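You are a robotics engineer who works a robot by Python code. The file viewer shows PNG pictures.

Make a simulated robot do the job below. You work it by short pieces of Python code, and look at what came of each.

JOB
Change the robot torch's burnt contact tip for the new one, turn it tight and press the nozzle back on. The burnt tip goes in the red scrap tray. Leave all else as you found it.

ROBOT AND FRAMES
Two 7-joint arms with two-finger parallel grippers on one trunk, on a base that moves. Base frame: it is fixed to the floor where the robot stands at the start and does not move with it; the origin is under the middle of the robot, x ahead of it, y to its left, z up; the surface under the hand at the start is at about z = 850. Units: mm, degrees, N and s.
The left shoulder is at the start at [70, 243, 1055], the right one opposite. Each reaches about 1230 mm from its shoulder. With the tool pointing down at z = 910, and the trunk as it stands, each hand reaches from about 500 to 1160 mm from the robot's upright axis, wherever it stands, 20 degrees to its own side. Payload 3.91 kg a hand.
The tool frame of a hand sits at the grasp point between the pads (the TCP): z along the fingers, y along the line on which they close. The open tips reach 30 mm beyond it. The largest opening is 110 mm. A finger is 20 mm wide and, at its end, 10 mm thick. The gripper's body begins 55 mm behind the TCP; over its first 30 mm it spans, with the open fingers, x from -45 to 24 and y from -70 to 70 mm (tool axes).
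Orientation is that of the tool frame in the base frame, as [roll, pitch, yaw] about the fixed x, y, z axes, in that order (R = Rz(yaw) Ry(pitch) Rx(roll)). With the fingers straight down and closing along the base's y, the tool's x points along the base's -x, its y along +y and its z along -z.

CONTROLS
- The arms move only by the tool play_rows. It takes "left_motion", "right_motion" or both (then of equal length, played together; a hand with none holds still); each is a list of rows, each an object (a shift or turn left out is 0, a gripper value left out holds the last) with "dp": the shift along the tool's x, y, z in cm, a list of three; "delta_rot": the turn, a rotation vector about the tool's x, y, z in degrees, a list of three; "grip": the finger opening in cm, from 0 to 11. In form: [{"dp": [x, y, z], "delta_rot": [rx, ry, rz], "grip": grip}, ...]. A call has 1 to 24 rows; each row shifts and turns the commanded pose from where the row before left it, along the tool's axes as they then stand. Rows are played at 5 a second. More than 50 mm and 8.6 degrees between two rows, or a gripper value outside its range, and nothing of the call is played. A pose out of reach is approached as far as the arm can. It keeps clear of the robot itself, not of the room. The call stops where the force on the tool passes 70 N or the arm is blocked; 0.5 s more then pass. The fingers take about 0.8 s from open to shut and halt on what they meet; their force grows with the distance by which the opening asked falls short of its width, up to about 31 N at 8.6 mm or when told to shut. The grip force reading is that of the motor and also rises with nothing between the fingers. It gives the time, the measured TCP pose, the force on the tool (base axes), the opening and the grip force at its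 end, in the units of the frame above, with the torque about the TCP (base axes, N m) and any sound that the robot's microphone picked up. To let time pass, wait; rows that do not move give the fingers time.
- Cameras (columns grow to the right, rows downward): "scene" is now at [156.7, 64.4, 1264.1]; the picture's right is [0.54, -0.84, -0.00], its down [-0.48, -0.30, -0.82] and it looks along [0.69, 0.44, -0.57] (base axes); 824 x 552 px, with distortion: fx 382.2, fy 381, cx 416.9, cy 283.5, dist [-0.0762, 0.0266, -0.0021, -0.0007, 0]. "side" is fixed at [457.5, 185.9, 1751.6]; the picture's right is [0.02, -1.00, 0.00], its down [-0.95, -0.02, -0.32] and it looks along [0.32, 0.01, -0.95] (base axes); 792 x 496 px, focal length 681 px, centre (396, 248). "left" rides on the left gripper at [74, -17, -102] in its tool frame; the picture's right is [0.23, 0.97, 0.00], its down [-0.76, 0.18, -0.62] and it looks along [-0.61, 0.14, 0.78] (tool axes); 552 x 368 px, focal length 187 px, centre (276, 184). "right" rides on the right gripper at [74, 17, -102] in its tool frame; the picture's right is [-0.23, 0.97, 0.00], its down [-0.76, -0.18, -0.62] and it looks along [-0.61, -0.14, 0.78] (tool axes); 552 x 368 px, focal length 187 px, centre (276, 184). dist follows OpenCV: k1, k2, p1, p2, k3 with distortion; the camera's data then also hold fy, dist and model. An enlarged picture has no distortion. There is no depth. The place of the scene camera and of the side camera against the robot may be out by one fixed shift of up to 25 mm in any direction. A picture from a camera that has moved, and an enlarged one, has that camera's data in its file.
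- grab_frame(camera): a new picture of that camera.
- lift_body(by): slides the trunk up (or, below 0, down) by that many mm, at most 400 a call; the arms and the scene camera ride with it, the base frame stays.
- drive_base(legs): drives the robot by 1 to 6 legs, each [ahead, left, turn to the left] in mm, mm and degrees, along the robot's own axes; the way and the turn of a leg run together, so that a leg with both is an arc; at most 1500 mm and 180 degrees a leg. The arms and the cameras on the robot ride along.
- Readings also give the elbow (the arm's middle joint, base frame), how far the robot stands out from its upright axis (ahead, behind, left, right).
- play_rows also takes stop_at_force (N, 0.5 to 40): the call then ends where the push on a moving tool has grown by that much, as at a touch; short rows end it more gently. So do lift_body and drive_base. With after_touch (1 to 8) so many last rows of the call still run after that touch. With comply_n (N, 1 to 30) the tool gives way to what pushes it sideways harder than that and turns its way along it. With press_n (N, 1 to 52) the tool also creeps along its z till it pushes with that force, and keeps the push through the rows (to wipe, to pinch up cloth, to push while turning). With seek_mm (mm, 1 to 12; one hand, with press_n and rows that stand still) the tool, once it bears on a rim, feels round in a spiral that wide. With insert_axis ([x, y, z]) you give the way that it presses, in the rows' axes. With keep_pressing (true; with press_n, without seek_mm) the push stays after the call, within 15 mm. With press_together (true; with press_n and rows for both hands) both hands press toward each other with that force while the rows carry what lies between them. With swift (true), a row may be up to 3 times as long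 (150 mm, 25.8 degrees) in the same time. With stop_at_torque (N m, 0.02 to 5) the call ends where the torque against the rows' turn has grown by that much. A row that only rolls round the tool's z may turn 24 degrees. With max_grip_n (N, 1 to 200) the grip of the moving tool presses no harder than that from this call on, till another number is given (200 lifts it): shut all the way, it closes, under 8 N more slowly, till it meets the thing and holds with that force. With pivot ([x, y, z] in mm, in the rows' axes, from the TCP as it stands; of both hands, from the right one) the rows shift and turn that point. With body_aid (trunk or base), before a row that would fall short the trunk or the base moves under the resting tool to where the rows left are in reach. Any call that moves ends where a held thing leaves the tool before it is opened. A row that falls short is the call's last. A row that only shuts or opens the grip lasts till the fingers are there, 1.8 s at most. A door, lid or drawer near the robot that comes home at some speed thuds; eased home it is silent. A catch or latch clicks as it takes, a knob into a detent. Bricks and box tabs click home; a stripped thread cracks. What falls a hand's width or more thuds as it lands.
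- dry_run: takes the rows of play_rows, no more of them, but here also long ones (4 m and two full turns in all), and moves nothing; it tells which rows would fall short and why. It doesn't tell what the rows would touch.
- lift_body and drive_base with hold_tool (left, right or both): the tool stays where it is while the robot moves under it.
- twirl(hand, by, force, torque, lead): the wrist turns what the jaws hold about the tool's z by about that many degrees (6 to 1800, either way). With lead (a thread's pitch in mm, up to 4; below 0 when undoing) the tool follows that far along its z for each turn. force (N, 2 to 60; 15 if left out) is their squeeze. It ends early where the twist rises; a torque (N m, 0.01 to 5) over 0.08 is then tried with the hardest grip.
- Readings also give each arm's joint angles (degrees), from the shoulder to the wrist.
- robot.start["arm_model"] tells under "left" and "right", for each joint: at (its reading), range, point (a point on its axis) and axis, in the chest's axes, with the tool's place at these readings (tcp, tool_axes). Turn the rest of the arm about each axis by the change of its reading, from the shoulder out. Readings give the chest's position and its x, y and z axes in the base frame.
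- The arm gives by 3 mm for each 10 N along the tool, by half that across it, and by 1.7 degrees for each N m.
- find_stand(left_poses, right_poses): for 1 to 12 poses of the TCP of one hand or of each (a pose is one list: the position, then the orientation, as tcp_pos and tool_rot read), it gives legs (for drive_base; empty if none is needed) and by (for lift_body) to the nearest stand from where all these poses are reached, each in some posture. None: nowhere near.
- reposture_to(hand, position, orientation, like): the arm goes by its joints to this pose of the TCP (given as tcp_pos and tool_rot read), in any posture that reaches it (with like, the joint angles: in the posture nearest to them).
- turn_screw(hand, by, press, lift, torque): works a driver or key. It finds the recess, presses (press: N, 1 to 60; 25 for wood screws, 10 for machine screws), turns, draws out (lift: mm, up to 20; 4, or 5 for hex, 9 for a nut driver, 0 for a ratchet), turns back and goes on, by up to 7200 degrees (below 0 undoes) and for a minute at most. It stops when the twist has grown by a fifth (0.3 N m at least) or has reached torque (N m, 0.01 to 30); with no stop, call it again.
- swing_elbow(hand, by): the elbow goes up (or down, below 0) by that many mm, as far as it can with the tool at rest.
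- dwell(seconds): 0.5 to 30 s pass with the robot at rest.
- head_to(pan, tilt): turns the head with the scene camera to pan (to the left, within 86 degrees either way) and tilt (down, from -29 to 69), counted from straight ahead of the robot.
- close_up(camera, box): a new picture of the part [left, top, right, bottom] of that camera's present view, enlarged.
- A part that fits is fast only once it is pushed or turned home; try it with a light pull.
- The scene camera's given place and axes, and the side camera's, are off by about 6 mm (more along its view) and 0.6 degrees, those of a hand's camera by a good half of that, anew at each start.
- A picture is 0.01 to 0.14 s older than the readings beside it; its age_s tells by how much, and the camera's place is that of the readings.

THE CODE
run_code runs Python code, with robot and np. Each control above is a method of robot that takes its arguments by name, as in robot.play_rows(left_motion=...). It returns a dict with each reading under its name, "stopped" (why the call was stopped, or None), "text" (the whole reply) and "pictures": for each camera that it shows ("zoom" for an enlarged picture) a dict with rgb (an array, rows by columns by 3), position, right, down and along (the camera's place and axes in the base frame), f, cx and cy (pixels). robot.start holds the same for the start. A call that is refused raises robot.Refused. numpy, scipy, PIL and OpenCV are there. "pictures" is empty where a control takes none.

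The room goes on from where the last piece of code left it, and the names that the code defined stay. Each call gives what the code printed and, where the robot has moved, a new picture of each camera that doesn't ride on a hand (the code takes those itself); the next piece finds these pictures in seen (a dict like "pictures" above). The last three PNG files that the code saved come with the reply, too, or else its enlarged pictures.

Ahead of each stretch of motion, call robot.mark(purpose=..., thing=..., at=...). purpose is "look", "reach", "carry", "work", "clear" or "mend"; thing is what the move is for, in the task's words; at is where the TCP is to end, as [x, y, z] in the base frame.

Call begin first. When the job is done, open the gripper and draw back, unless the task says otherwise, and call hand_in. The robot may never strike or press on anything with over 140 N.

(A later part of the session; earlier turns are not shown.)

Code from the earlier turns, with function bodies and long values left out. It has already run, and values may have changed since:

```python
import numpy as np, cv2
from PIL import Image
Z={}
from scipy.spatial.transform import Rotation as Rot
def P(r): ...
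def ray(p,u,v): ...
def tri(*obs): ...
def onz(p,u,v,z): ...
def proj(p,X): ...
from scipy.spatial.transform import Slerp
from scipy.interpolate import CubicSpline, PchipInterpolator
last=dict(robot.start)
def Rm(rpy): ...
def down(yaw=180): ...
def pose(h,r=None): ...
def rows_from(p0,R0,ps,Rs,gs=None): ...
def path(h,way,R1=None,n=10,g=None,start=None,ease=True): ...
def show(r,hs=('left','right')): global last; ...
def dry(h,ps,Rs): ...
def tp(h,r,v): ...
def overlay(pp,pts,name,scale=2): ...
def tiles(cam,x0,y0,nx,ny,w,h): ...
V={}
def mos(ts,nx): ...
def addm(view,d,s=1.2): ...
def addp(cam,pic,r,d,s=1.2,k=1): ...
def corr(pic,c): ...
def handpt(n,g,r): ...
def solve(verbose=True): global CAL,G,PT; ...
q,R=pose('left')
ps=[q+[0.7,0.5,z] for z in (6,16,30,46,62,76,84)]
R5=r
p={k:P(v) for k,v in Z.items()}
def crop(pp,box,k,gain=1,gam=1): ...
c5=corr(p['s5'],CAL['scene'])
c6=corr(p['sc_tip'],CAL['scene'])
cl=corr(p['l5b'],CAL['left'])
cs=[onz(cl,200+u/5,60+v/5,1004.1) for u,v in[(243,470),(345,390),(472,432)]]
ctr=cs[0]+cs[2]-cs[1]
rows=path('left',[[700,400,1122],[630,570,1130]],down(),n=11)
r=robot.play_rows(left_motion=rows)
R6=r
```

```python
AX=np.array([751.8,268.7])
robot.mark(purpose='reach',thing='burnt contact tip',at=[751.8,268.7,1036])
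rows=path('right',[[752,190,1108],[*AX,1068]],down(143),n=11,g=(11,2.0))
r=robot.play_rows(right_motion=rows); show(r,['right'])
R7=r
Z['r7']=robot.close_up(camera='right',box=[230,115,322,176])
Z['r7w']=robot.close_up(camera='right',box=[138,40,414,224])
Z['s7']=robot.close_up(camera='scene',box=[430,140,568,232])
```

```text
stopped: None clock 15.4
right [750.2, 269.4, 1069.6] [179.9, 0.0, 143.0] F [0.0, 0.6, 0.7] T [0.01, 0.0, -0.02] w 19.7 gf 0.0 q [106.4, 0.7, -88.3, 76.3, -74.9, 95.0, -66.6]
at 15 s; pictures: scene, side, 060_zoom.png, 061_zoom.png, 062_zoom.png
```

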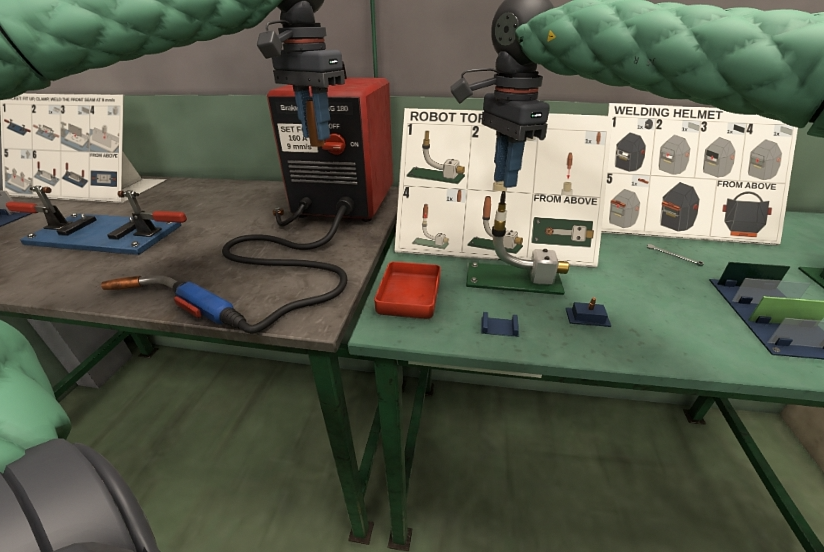

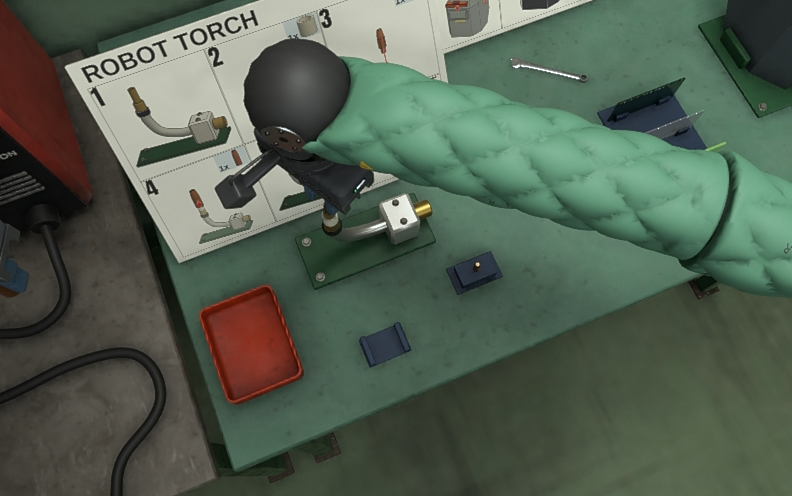

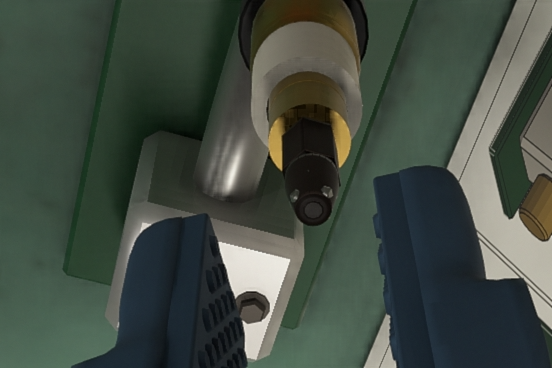

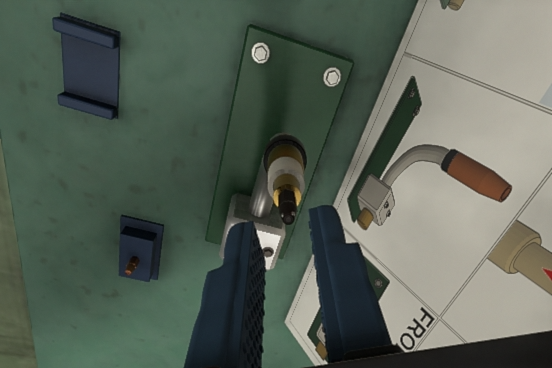

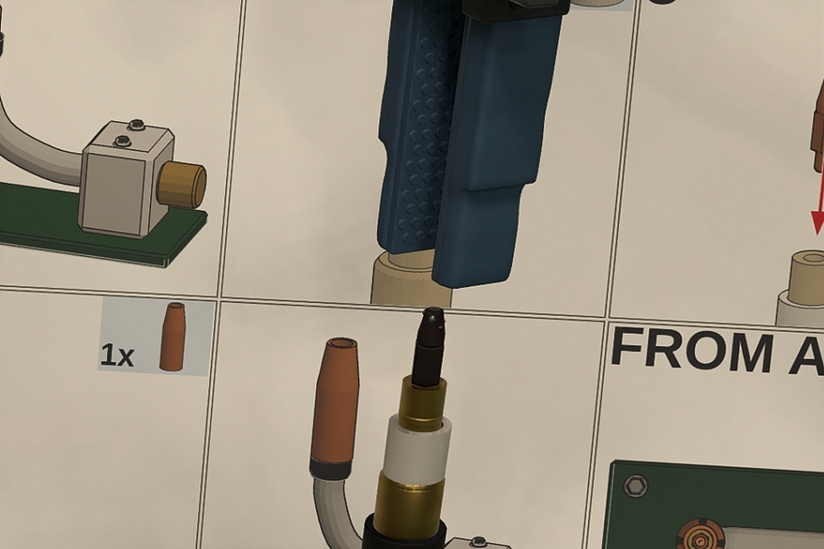

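```python
p={k:P(v) for k,v in Z.items()}
addp('right',p['r7'],R7,dict(BT=(313,209),HT=(310,140),K2=(252.5,307.5)),1.2)
addp('right',p['r7'],R7,dict(right_fmn=(207,213),right_fpn=(373,178)),2)
addp('right',p['r7w'],R7,dict(B1=(260.5,52),B2=(333,76),T=(128.5,273),CBR=(285,322)),1.0)
addp('scene',p['s7'],R7,dict(BT=(433,309.5),HT=(425,382)),1.2)
addp('scene',p['s7'],R7,dict(right_fpn=(389,253),right_fmn=(432,282)),2.5)
addp('side',p['sd6'],R6,dict(BT=(337.5,169),HT=(349,212)),1.2)
addp('left',p['l5b'],R5,dict(BT=(200+362/5,60+770/5),HT=(200+366/5,60+515/5)),1.2)
addp('scene',p['s5'],R5,dict(BT=(360+362/6,170+76/6),HT=(360+312/6,170+519/6)),1.2)
addp('left',p['l5'],R5,dict(B2=(346.5,96),K1=(82,90),K2=(104,149)),1.2)
solve()
for n in('BT','HT'):
    q,R=pose('right');print(n,'in tool',R.inv().apply(PT[n]-q).round(2))
```

```text
scene [ 6.48  2.02 -4.04  0.01 -0.37  0.06]
side [ 4.42 -1.33  7.98 -0.16 -0.23 -0.44]
left [-0.23  0.55  7.34  0.17  0.05  0.12]
right [-3.29 -0.64  2.83  0.12 -0.09 -0.  ]
G [ 22.  -64.5  46.   25.3   8.3   1.   29.1]
B1 [713.1 291.3 861.5] [0.6 0.4 1.3]
B2 [762.4 313.2 861. ] [0.6 0.4 1.6]
BT [ 752.7  268.9 1026.4] [0.4 0.2 1.2]
CBL [728.8 485.9 855.3] [0.8 0.9 1.7]
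CBR [899.5 101.6 855.5] [0.8 0.5 1.6]
CX [904.5 259.8 975.4] [0.8 0.5 1.5]
FBL [735.3 478.7 861.6] [0.8 0.8 1.7]
FBR [898.2 111.2 861.7] [0.9 0.5 1.7]
HB [ 797.  -192.1  855.8] [1.  0.9 1.8]
HT [ 752.9  268.9 1003.7] [0.4 0.2 1.2]
K1 [776.4 180.3 912.5] [0.6 0.4 1.3]
K2 [802.3 191.8 912.6] [0.5 0.3 1.3]
N [ 752.2  269.  1029.1] [0.5 0.3 1.2]
SP [1035.5  -85.2  853.3] [1.6 1.  2.3]
T [725.7  82.3 892. ] [0.5 0.3 1.3]
rms 1.508797441108392
  big right_b2 scene [ 0.4 -2.7]
  big right_b1 right [-2.   8.2]
  big right_fpf right [-1.  -6.5]
  big right_fmn right [ 1.4 -4.8]
  big right_fpn right [ 2.6 -5. ]
  big BT left [ 4.5 -1.1]
  big HT left [ 3.7 -2.1]
  big B2 left [ 2.6 -0.3]
BT in tool [-2.32  1.   43.24]
HT in tool [-2.45  1.11 65.87]
at 15 s; pictures: none, as the robot has not moved
```

```python
AX=np.array([752.8,269.1])
rows=path('right',[[*AX,1055],[*AX,1035.5]],down(143),n=4,g=(2.0,1.6))
r=robot.play_rows(right_motion=rows); show(r,['right'])
R8=r
Z['r8']=robot.close_up(camera='right',box=[230,125,322,186])
Z['s8']=robot.close_up(camera='scene',box=[430,150,568,242])
```

```text
stopped: None clock 16.6
right [751.6, 268.5, 1037.5] [180.0, 0.0, 143.1] F [-0.7, 0.0, -0.1] T [-0.03, 0.03, 0.0] w 16.1 gf 0.1 q [104.6, 1.0, -89.5, 77.4, -76.3, 93.4, -66.2]
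at 17 s; pictures: scene, side, 065_zoom.png, 066_zoom.png
```

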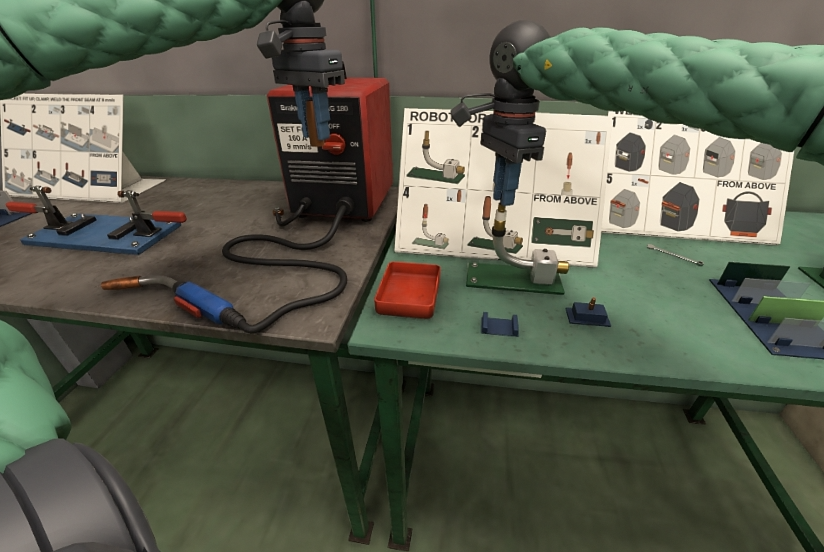

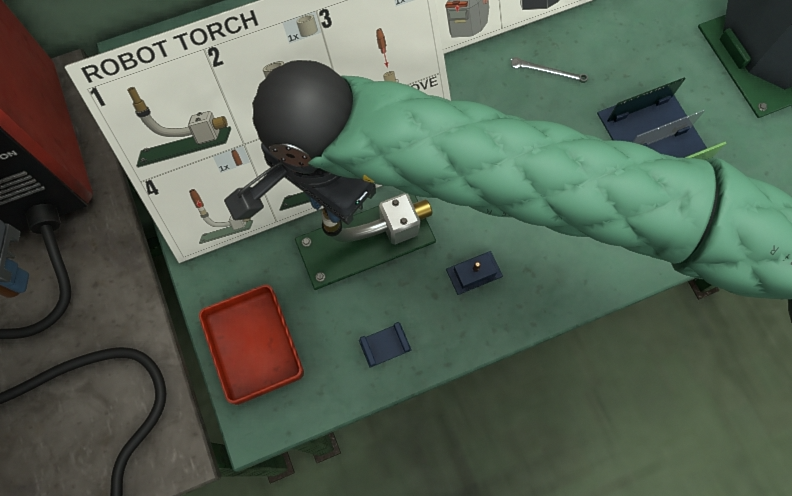

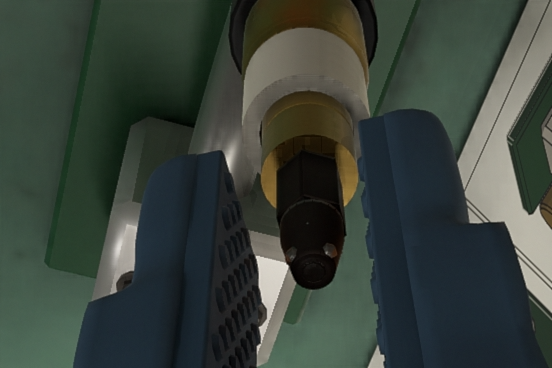

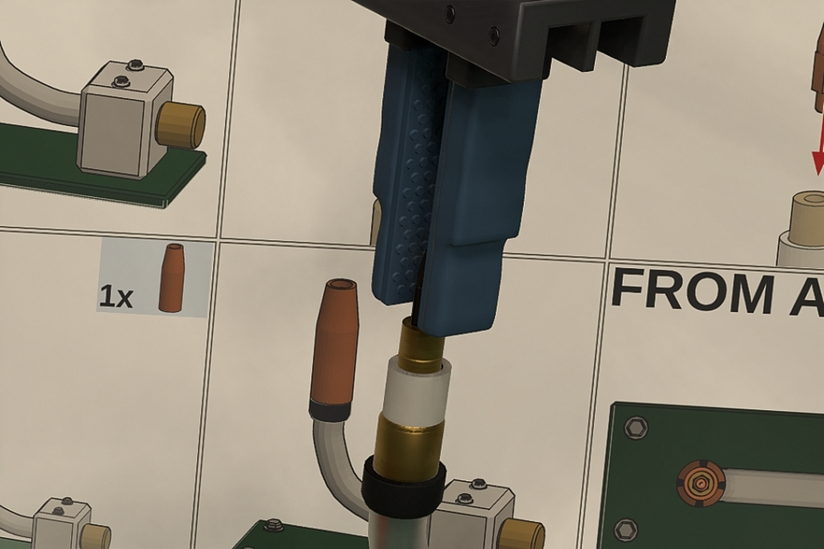

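```python
q,R=pose('right')
rows=rows_from(q,R,[[*AX,1035.5]],[down(143)])+[{'grip':0},{},{},{}]
r=robot.play_rows(right_motion=rows); show(r,['right']); print(r['right_mean force']); print([l for l in r['text'].split('\n') if 'allow' in l or 'hear' in l])
R9=r
Z['r9']=robot.close_up(camera='right',box=[230,125,322,186])
Z['s9']=robot.close_up(camera='scene',box=[430,150,568,242])
```

```text
stopped: None clock 18.0
right [753.6, 268.4, 1036.2] [-179.8, 0.0, 143.1] F [-2.0, -2.3, 0.6] T [0.0, 0.06, 0.0] w 7.8 gf 30.6 q [104.5, 0.8, -89.6, 77.1, -76.4, 93.6, -66.4]
[-2.06, -2.42, 0.39]
["right joints allow a turn about the tool's z of: [260.0, -100.0]"]
at 18 s; pictures: scene, side, 069_zoom.png, 070_zoom.png
```

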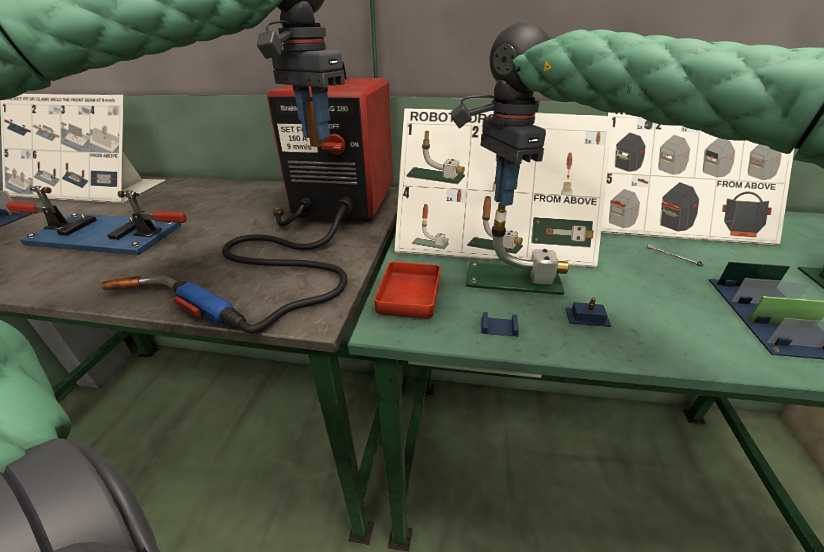

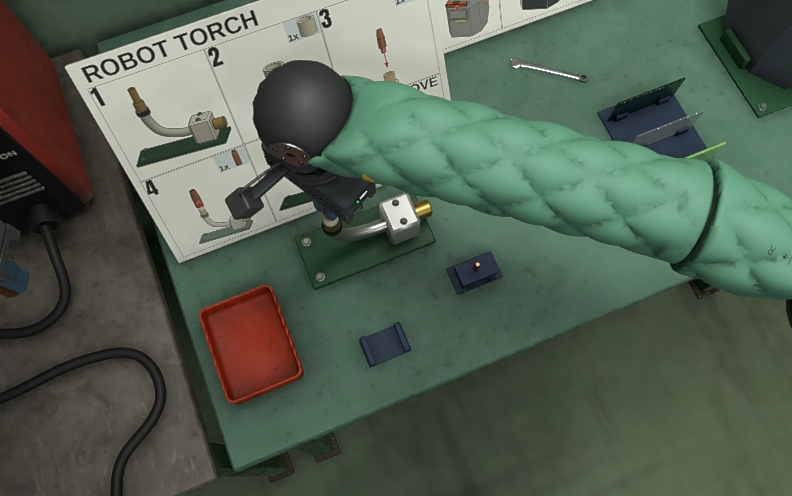

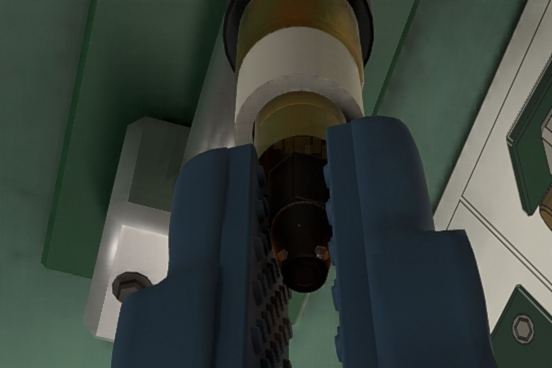

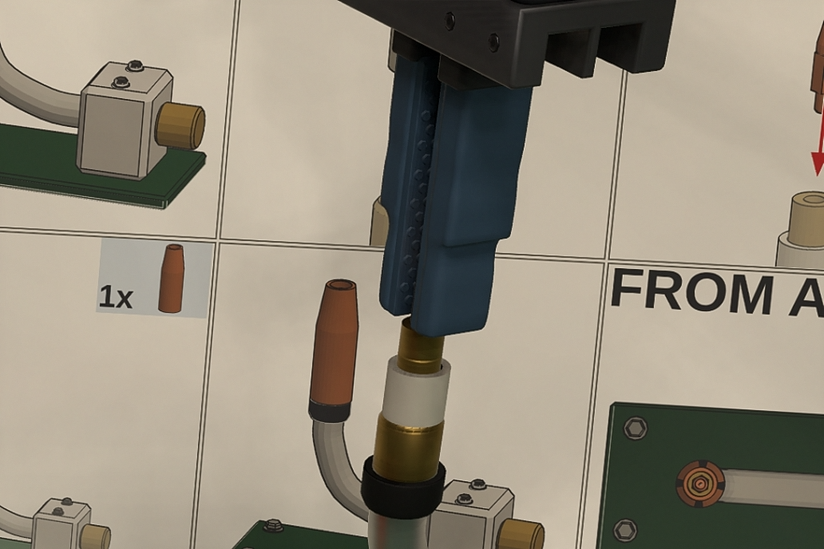

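```python
robot.mark(purpose='work',thing='burnt contact tip',at=[753,268.7,1036])
rows=[{'dp':[0.03,-0.04,0],'delta_rot':[0,0,-2]}]+[{'delta_rot':[0,0,-a]} for a in (3,4,6,10,15,20)]
r=robot.play_rows(right_motion=rows,stop_at_torque=0.6); show(r,['right']); print([l for l in r['text'].split('\n') if 'allow' in l or 'hear' in l or 'stop' in l])
R10=r
Z['r10']=robot.close_up(camera='right',box=[230,125,322,186])
Z['s10']=robot.close_up(camera='scene',box=[430,150,568,242])
```

```text
stopped: None clock 19.8
right [754.5, 270.4, 1035.9] [179.7, 0.2, -157.1] F [0.3, 5.7, -0.1] T [0.08, -0.02, -0.11] w 7.8 gf 31.6 q [102.1, 0.8, -86.2, 77.0, -79.3, 95.7, -125.7]
["right joints allow a turn about the tool's z of: [320.0, -40.0]"]
at 20 s; pictures: scene, side, 073_zoom.png, 074_zoom.png
```

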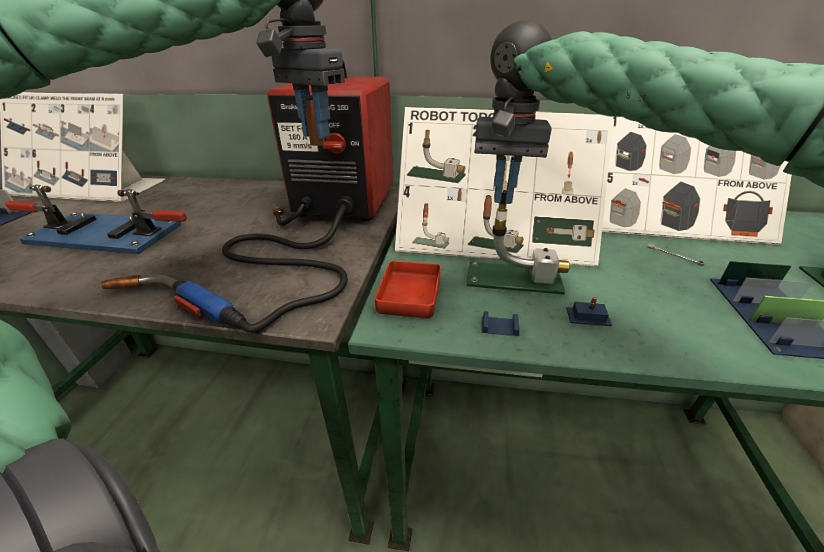

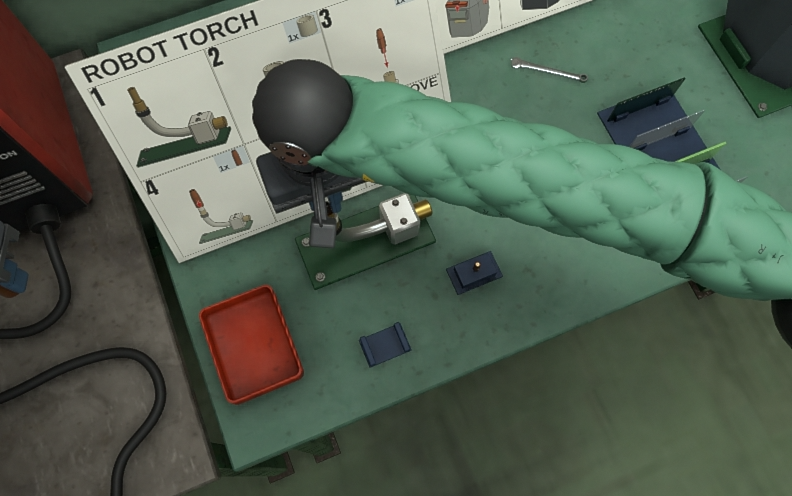

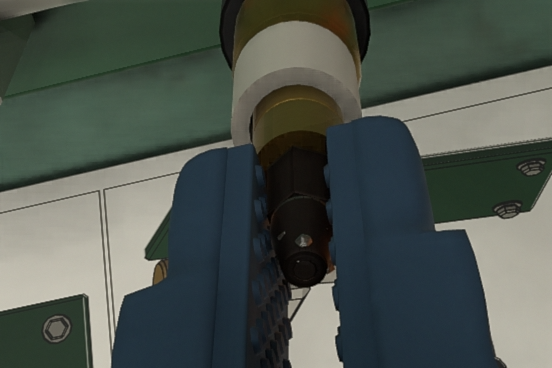

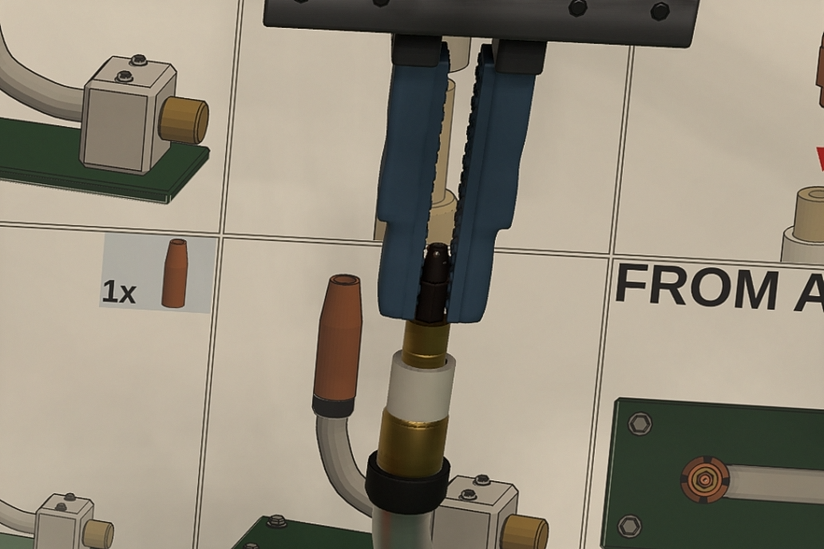

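```python
print(last['text'])
Z['sd_sp2']=robot.close_up(camera='side',box=[484,28,616,111])
Z['sc_sp']=robot.close_up(camera='scene',box=[606,210,744,302])
a=robot.grab_frame(camera='right')
p={k:P(v) for k,v in Z.items()}
Image.fromarray(np.hstack([crop(p['sd_sp'],(175,145,275,245),6,1.1,0.8),crop(p['sd_sp'],(570,240,670,340),6,1.1,0.8)])).save('a.png')
Image.fromarray(crop(p['sc_sp'],(200,150,620,370),3,1.1,0.8)).save('b.png')
Image.fromarray(np.hstack([crop(p['s5'],(385,170,455,270),6,1.3,0.55),crop(p['s10'],(402,232,472,332),6,1.3,0.55)])).save('c.png')
```

```text
clock: 19.8
left_tcp_pos: [630.4, 571.6, 1130.3]
left_tool_rot: [180.0, 0.1, -179.9]
left_contact_force: [0.3, 0.1, -1.8]
left_torque: [0.02, 0.03, -0.01]
left_width: 24.1
left_gripper_force: 31.0
left_joint angles: [-22.2, 108.1, 40.1, 105.0, 110.2, -100.9, 26.5]
left_elbow: [166.8, 750.3, 1220.0]
right_tcp_pos: [754.5, 270.4, 1035.9]
right_tool_rot: [179.7, 0.2, -157.1]
right_contact_force: [0.3, 5.7, -0.1]
right_torque: [0.08, -0.02, -0.11]
right_width: 7.8
right_gripper_force: 31.6
right_joint angles: [102.1, 0.8, -86.2, 77.0, -79.3, 95.7, -125.7]
right_elbow: [596.6, -214.6, 1170.4]
right joints allow a turn about the tool's z of: [320.0, -40.0]
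trunk travel left (down, up): [-500.0, 440.0]
robot x, y, heading: [2.3, 0.4, 0.1]
stands out: [807.0, 270.0, 847.0, 307.0]
chest position: [9.9, 7.7, 1054.2]
chest axes: [[1.0, 0.0003, -0.0089], [-0.0003, 1.0, -0.0062], [0.0089, 0.0062, 0.9999]]
head pan, tilt: [32.4, 34.4]
at 20 s; pictures: a.png, b.png, c.png
```

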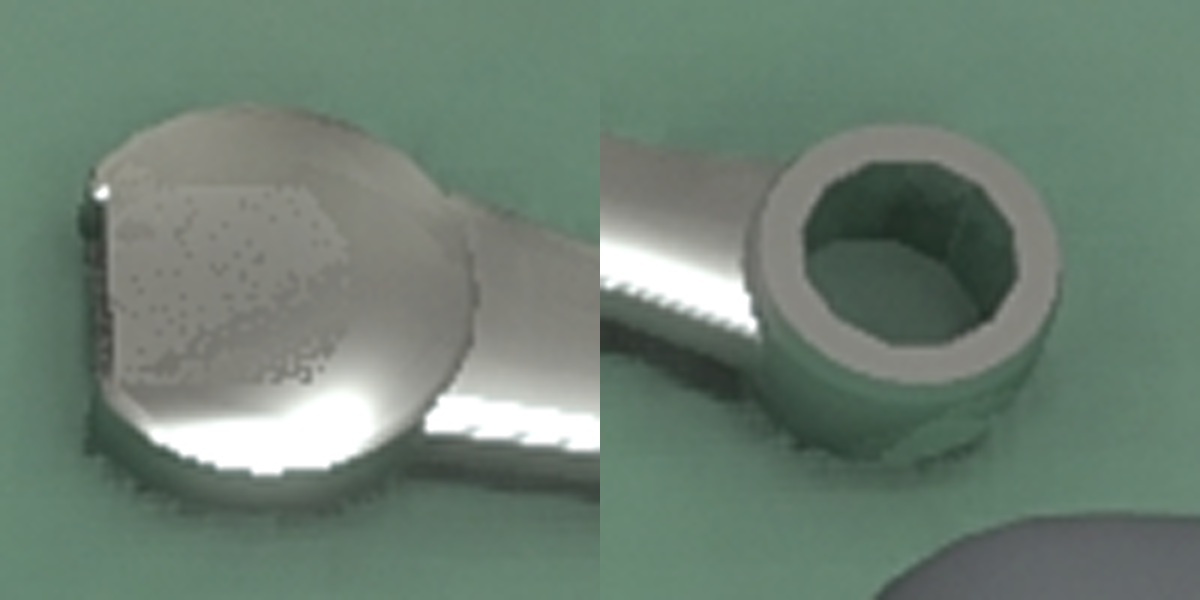

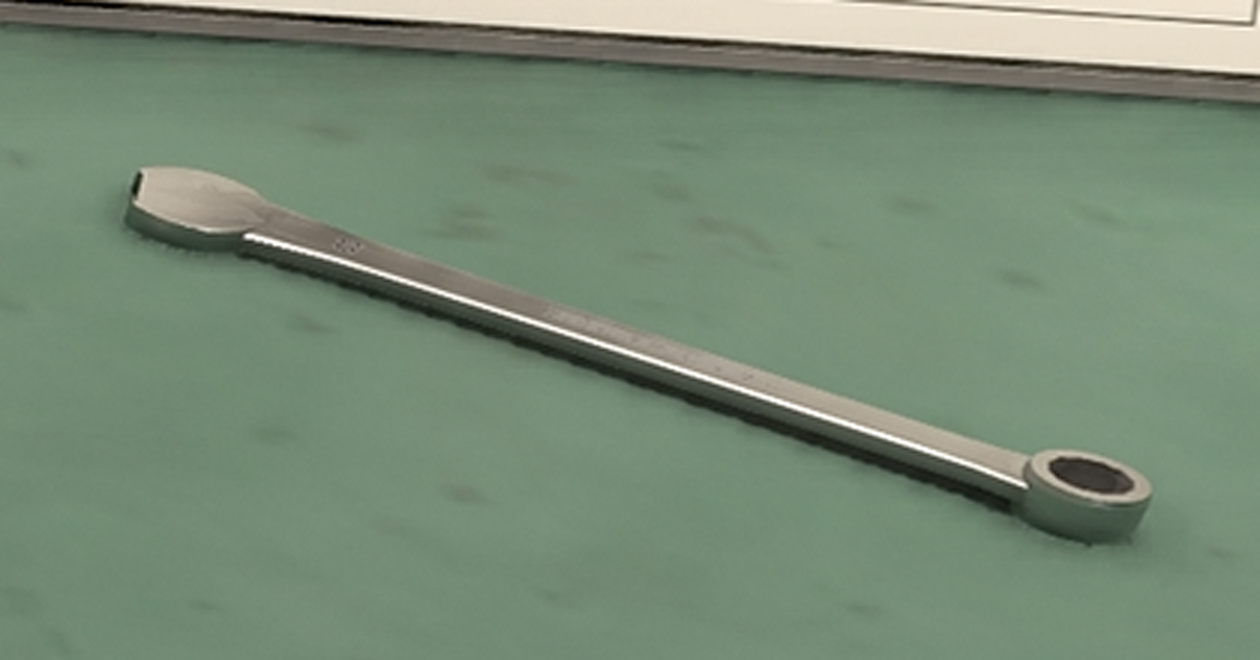

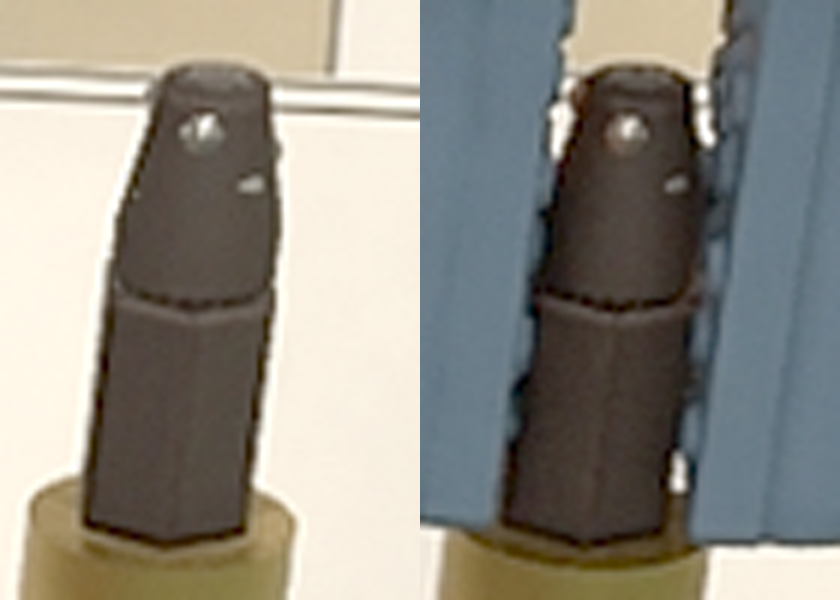

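```python
Z['sc_under']=robot.close_up(camera='scene',box=[340,300,680,530])
p={k:P(v) for k,v in Z.items()}
csd=corr(p['sd_sp'],CAL['side']); csc=corr(p['sc_sp'],CAL['scene'])
ring=tri((csd,570+(910-600)/6,240+253/6),(csc,200+1091/3,150+475/3)); print('ring top centre',ring)
head=tri((csd,175+282/6,145+288/6),(csc,200+197/3,150+199/3)); print('head top centre',head)
e8=tri((csd,291.5,207),(csc,200+347/3,150+245/3)); print('8',e8)
zt=ring[0][2]
for n,(u,v) in dict(ro_l=(748,255),ro_r=(1060,255),ri_l=(803,245),ri_r=(1019,262)).items(): print(n,onz(csd,570+(u-600)/6,240+v/6,zt))
d=head[0]-ring[0]; print('len',np.linalg.norm(d),'az',np.degrees(np.arctan2(d[1],d[0])))
# orthophoto of the spanner
def ortho(pp,o,ex,ey,xr,yr,k):
    xs=np.arange(xr[0],xr[1],1/k);ys=np.arange(yr[1],yr[0],-1/k)
    X=np.array(o,float)+xs[None,:,None]*np.array(ex)+ys[:,None,None]*np.array(ey)
    q=X-pp['position'];z=q@pp['along']
    u=pp['cx']+pp['f']*(q@pp['right'])/z;v=pp['cy']+pp['f']*(q@pp['down'])/z
    return cv2.remap(np.ascontiguousarray(pp['rgb']),u.astype('f4'),v.astype('f4'),cv2.INTER_CUBIC)
ex=d/np.linalg.norm(d);ex[2]=0;ey=np.array([-ex[1],ex[0],0])
im=np.vstack([ortho(c,[*ring[0][:2],zz],ex,ey,(-15,130),(-15,15),10) for c in(csd,csc) for zz in (zt,zt-1.8)])
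for x in range(-10,130,10): cv2.line(im,((x+15)*10,0),((x+15)*10,12),(255,0,255),1)
Image.fromarray(im).save('a.png'); Image.fromarray(p['sc_under']['rgb']).save('b.png')
cr=corr(p['sd_rest'],CAL['side']); s2=corr(V['scene2']['t'][2],CAL['scene'])
print('rest rail tops',tri((cr,320,368),(s2,446,931-549)),tri((cr,256,205),(s2,448,879-549)),tri((cr,524,281),(s2,567,941-549)),tri((cr,460,121),(s2,563,889-549)))
print('rest base',tri((cr,298,386),(s2,431,960-549)),tri((cr,549,283),(s2,579,971-549)))
```

```text
ring top centre (array([1035.1,  -85.3,  854.4]), [0.1, 0.1])
head top centre (array([1060.6,   14. ,  851.4]), [0.2, 0.2])
8 (array([1056.9,   -3.6,  851.6]), [0.0, 0.0])
ro_l [1034.8  -78.4  854.4]
ro_r [1035.1  -91.4  854.4]
ri_l [1035.3  -80.7  854.4]
ri_r [1034.7  -89.7  854.4]
len 102.56578376827235 az 75.59778420933424
rest rail tops (array([595.1, 215.5, 867.4]), [0.2, 0.2]) (array([631.1, 230.7, 862.9]), [0.1, 0.1]) (array([614.9, 172.1, 867.6]), [0.3, 0.3]) (array([650.8, 186.9, 862.8]), [0.3, 0.3])
rest base (array([593.8, 220.4, 850.5]), [0.2, 0.2]) (array([617.3, 166.2, 852.6]), [0.0, 0.0])
at 20 s; pictures: a.png, b.png
```

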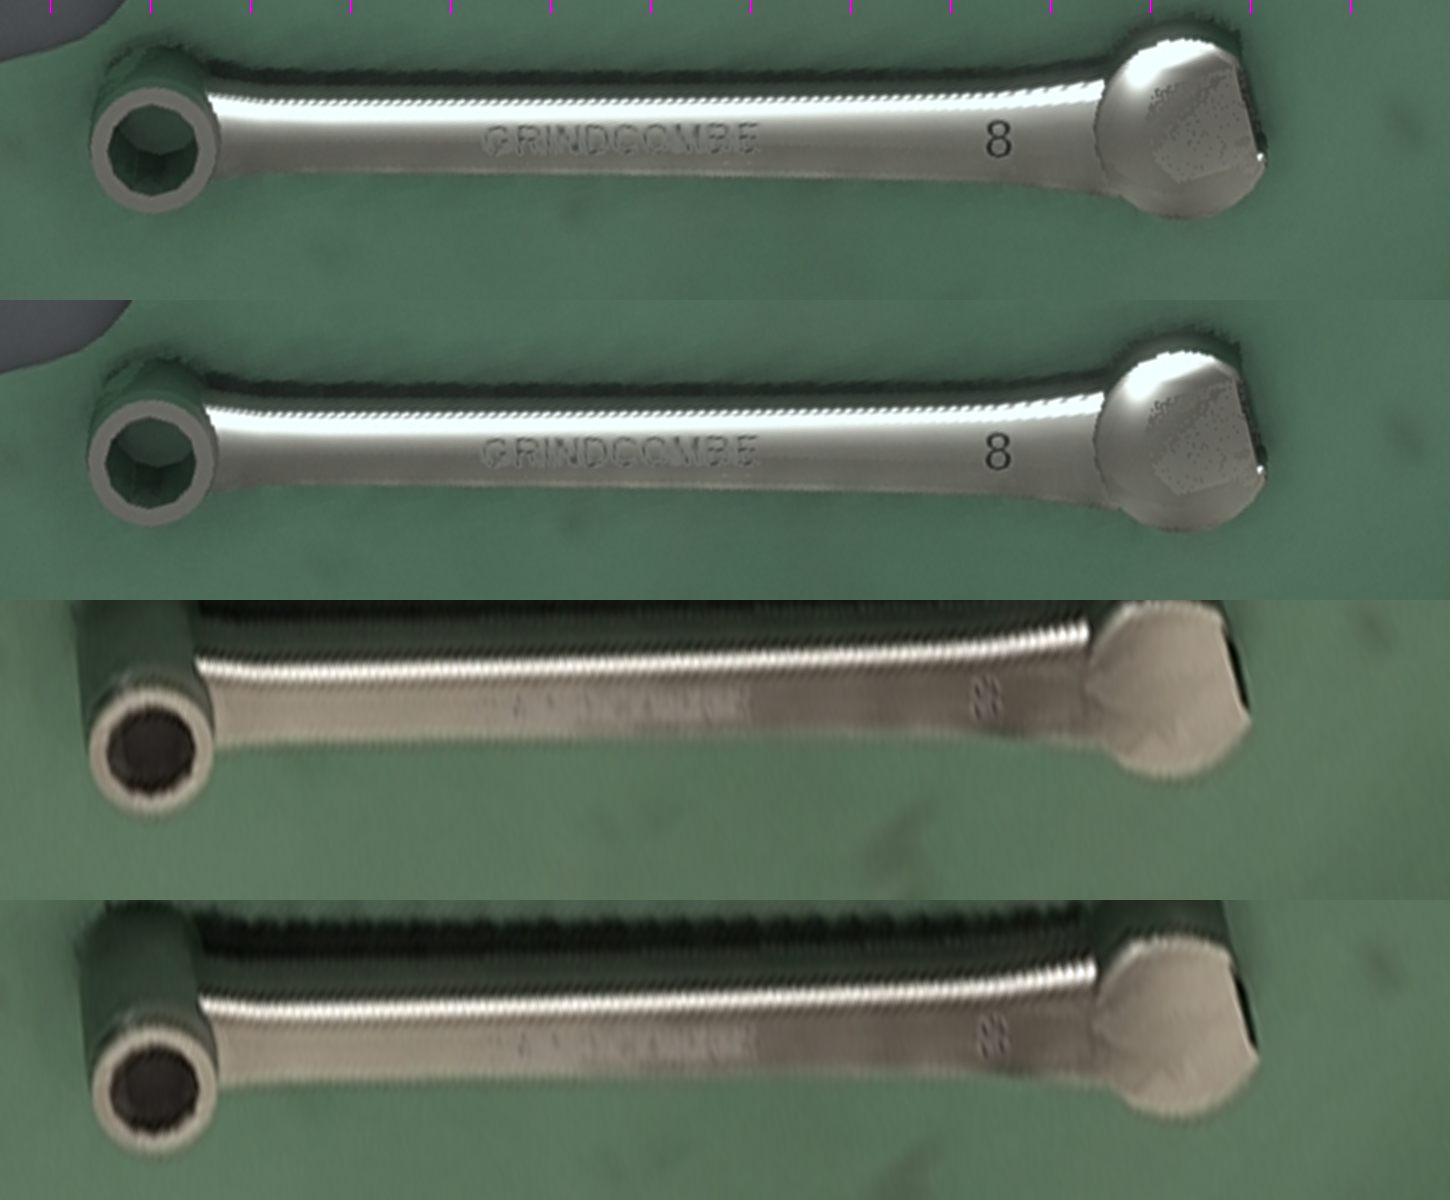

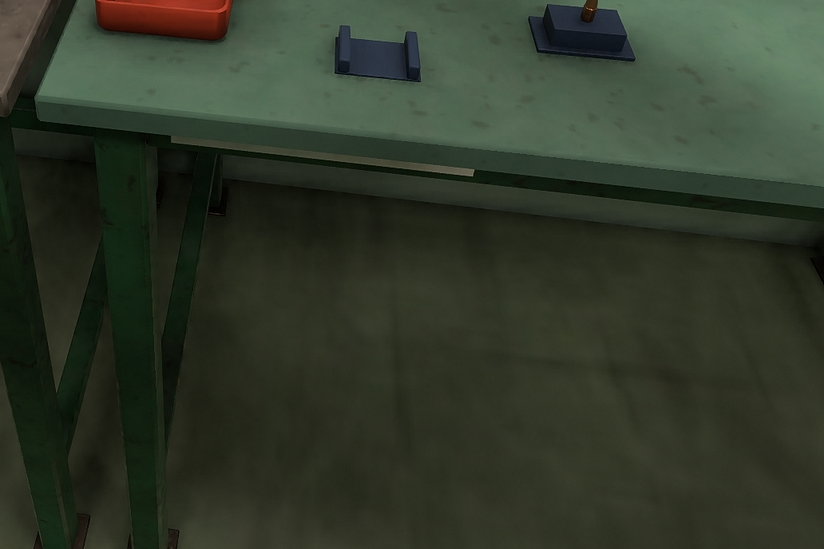

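```python
s2d=corr(V['side2']['t'][1],CAL['side'])
hb=[onz(s2d,882-792,161,850),onz(s2d,1330-792,2,850)];print('helmet card foot',hb)
u=(hb[1]-hb[0]);u/=np.linalg.norm(u);nn=np.array([-u[1],u[0],0])
SPr=np.array([1035.1,-85.3]);SPh=np.array([1060.6,14.0]);SPd=(SPh-SPr)/np.linalg.norm(SPh-SPr)
Gp=SPr+58*SPd;print('grip',Gp,'dist to card foot',(np.r_[Gp,850]-hb[0])@nn,(np.r_[SPh,850]-hb[0])@nn)
print('rack',onz(corr(V['scene2']['t'][3],CAL['scene']),1343-824,748-549,851))
for yaw in (255.6,75.6):
    ym=(203+yaw)/2
    print(yaw); dry('right',[[753,269,1075],[860,60,1060],[*Gp,940],[*Gp,879]],[down(203),down(ym),down(yaw),down(yaw)])
```

```text
helmet card foot [array([1074.3,  124.5,  850. ]), array([1177. , -110.2,  850. ])]
grip [1049.526186    -29.12273451] dist to card foot -84.28036788236258 -56.84825641409996
rack [ 976.3 -102.6  851. ]
255.6
right hand would fall short: row 3, 4 (row 3: joint 7 at its end (1 is at the shoulder); short by 218.0 mm and 24.0 degrees; another posture of the arm reaches the last pose; with body_aid the robot looks for a place from which the rows are in reach)
75.6
every row is in reach
at 20 s; pictures: scene, side
```

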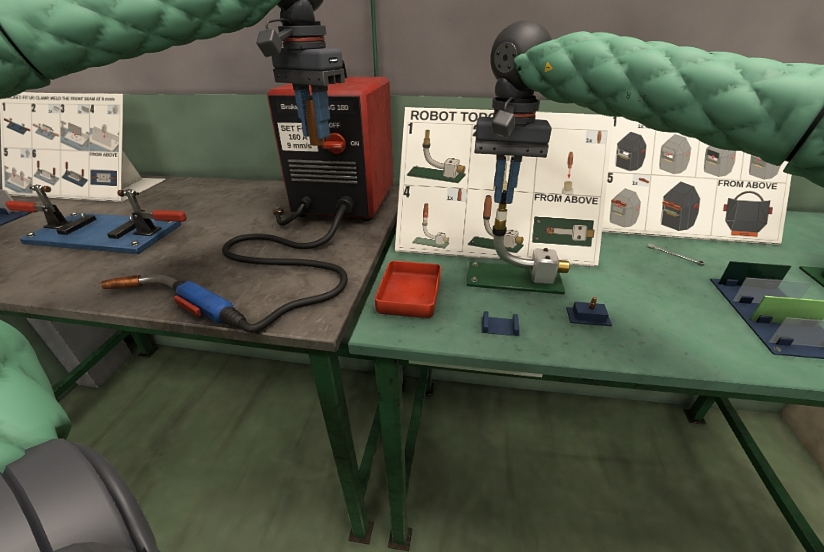

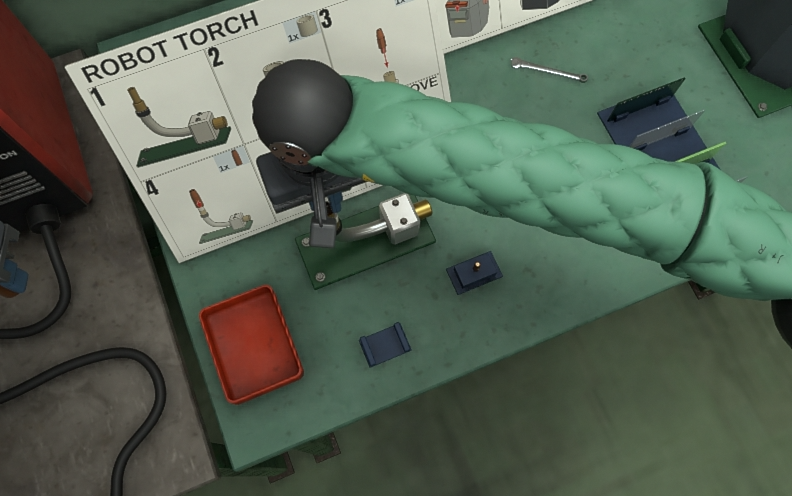

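```python
def yawof(h):
    x=pose(h)[1].apply([1,0,0]); return np.degrees(np.arctan2(x[1],x[0]))%360
robot.mark(purpose='reach',thing='8 mm spanner',at=[1049.5,-29.1,879])
q,R=pose('right'); Rz=down(203)
rows=[{'grip':2.4},{'dp':[0,0,-1.2]},{'dp':[0,0,-2.0]}]
rows+=path('right',[[775,225,1082],[865,65,1052],[995,-25,972],[*Gp,912]],down(75.6),n=15,start=(q+[0,0,32],Rz))
r=robot.play_rows(right_motion=rows); show(r,['right'])
R11=r
Z['r11']=robot.close_up(camera='right',box=[184,50,368,173])
Z['r11b']=robot.close_up(camera='right',box=[230,120,322,181])
Z['s11']=robot.close_up(camera='scene',box=[606,200,744,292])
```

```text
Traceback (most recent call last):
  File "code27", line 8, in <module>
    r=robot.play_rows(right_motion=rows); show(r,['right'])
Refused: row 7 steps farther than a row can; nothing moved
at 20 s; pictures: scene, side
```

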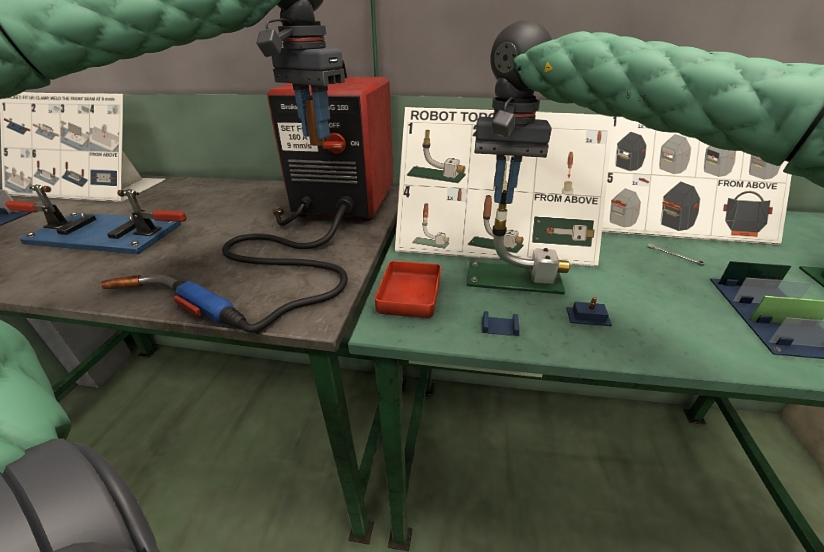

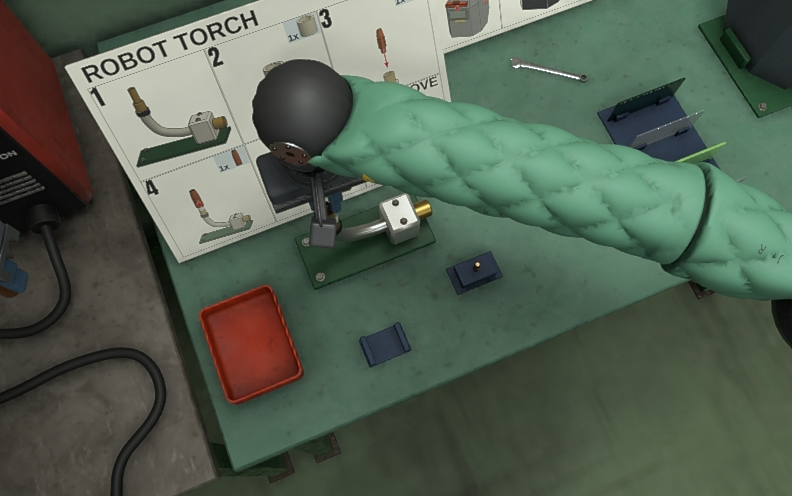

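```python
def path(h,way,R1=None,n=10,g=None,start=None,ease=True,lin=False):
    p0,R0=start or pose(h)
    pts=np.array([p0]+[np.array(w,float) for w in way])
    s=np.r_[0,np.cumsum(np.linalg.norm(np.diff(pts,axis=0),axis=1)+1e-6)]
    f=PchipInterpolator(s/s[-1],pts)
    uu=np.linspace(0,1,400); dense=f(uu); L=np.r_[0,np.cumsum(np.linalg.norm(np.diff(dense,axis=0),axis=1)+1e-9)]
    t=np.arange(1,n+1)/n
    e=(0.35*t+0.65*(3*t**2-2*t**3)) if ease else t
    ps=f(np.interp(e*L[-1],L,uu))
    R1=R1 if R1 is not None else R0
    Rs=Slerp([0,1],Rot.concatenate([R0,R1]))(np.clip(t if lin else e,0,1))
    gs=None
    if g is not None:
        g0,g1=g; gs=[g0+(g1-g0)*min(1,x*1.5) for x in t]
    return rows_from(p0,R0,ps,Rs,gs)
robot.mark(purpose='reach',thing='8 mm spanner',at=[1049.5,-29.1,879])
q,R=pose('right'); Rz=down(203)
rows=[{'grip':2.4},{'dp':[0,0,-1.2]},{'dp':[0,0,-2.0]}]
rows+=path('right',[[775,225,1082],[865,65,1052],[995,-25,972],[*Gp,912]],down(75.6),n=16,start=(q+[0,0,32],Rz),lin=True)
r=robot.play_rows(right_motion=rows); show(r,['right'])
R11=r
Z['r11']=robot.close_up(camera='right',box=[184,50,368,173])
Z['r11b']=robot.close_up(camera='right',box=[230,120,322,181])
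Z['s11']=robot.close_up(camera='scene',box=[606,200,744,292])
```

```text
stopped: None clock 25.4
right [1049.4, -31.1, 911.7] [-179.7, -0.2, 75.7] F [-0.6, 0.7, -0.4] T [0.01, -0.02, 0.01] w 23.8 gf 0.3 q [95.6, 9.1, -95.9, 44.2, -82.4, 89.9, -41.0]
at 25 s; pictures: scene, side, 086_zoom.png, 087_zoom.png, 088_zoom.png
```

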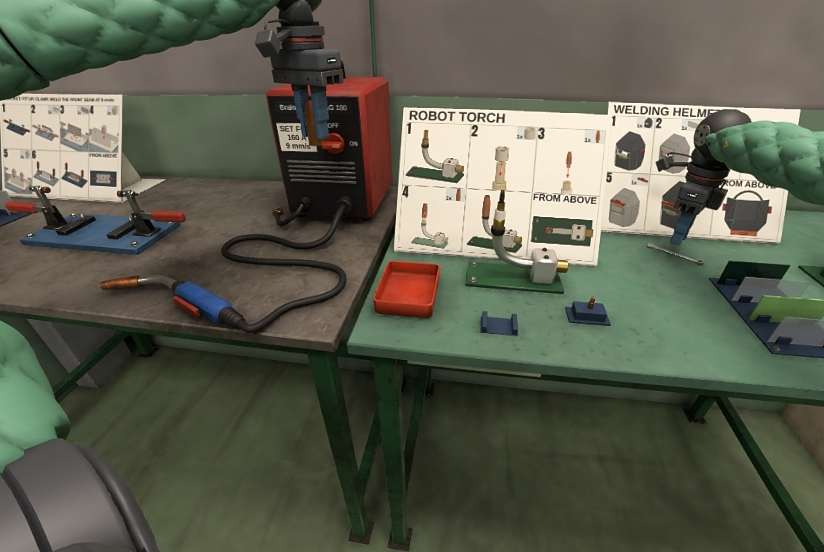

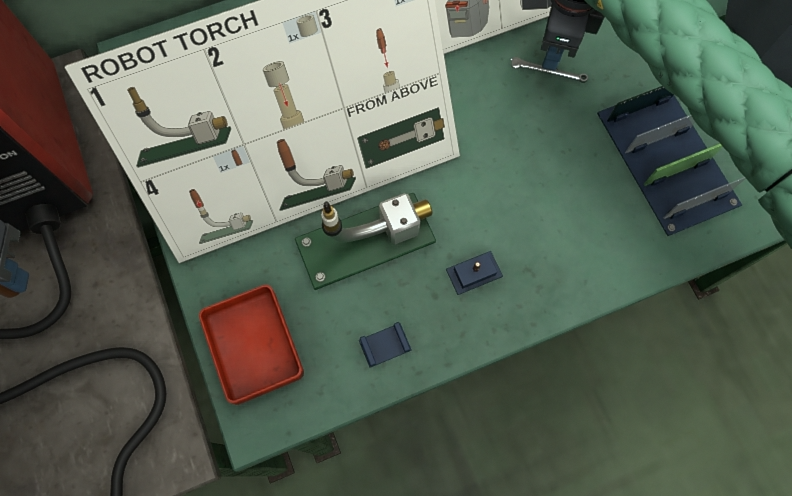

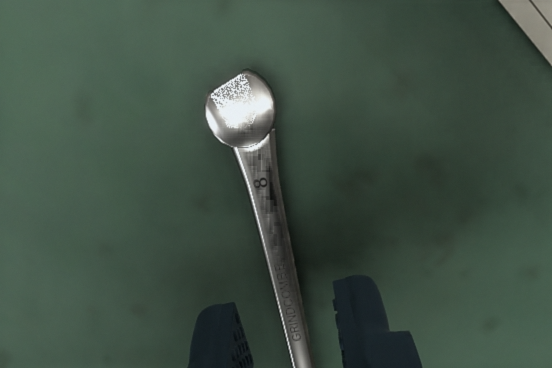

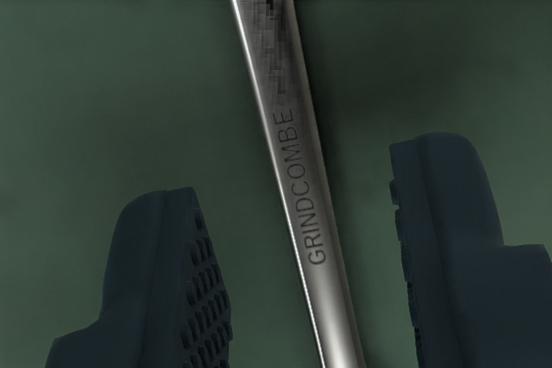

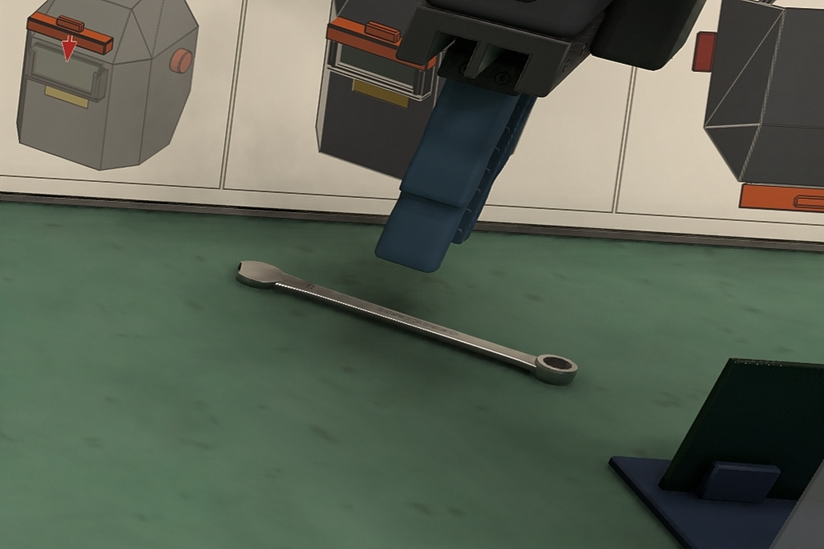

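```python
Z['r11c']=robot.close_up(camera='right',box=[250,165,342,226])
Z['sd11']=robot.close_up(camera='side',box=[484,20,616,103])
p={k:P(v) for k,v in Z.items()}
cr=corr(p['r11'],CAL['right']);crb=corr(p['r11b'],CAL['right']);crc=corr(p['r11c'],CAL['right'])
cs=corr(p['s11'],CAL['scene'])
print('8:',tri((cr,261,182),(csd,291.5,207)),tri((cr,261,182),(cs,310,287)),tri((cr,261,182),(cs,310,287),(csd,291.5,207)))
print('head',tri((cr,240,110),(cs,260,270.5)))
q,R=pose('right')
for n,X in dict(e8=onz(cr,261,182,852),mid=onz(crb,320,262,852),mid2=onz(crb,340,360,852)).items(): print(n,X,R.inv().apply(X-q).round(1))
Image.fromarray(p['r11c']['rgb']).save('a.png');Image.fromarray(p['sd11']['rgb']).save('b.png')
```

```text
8: (array([1055.6,   -3.7,  853.6]), [0.5, 0.5]) (array([1055.4,   -4. ,  852.4]), [0.5, 0.5]) (array([1055.7,   -3.8,  852.6]), [0.7, 0.4, 0.6])
head (array([1059.2,   14.1,  852.7]), [0.4, 0.4])
e8 [1055.4   -4.6  852. ] [27.  -0.4 59.8]
mid [1042.2  -55.1  852. ] [-25.2  -0.7  59.6]
mid2 [1036.4  -75.   852. ] [-46.   -1.4  59.5]
at 25 s; pictures: a.png, b.png
```

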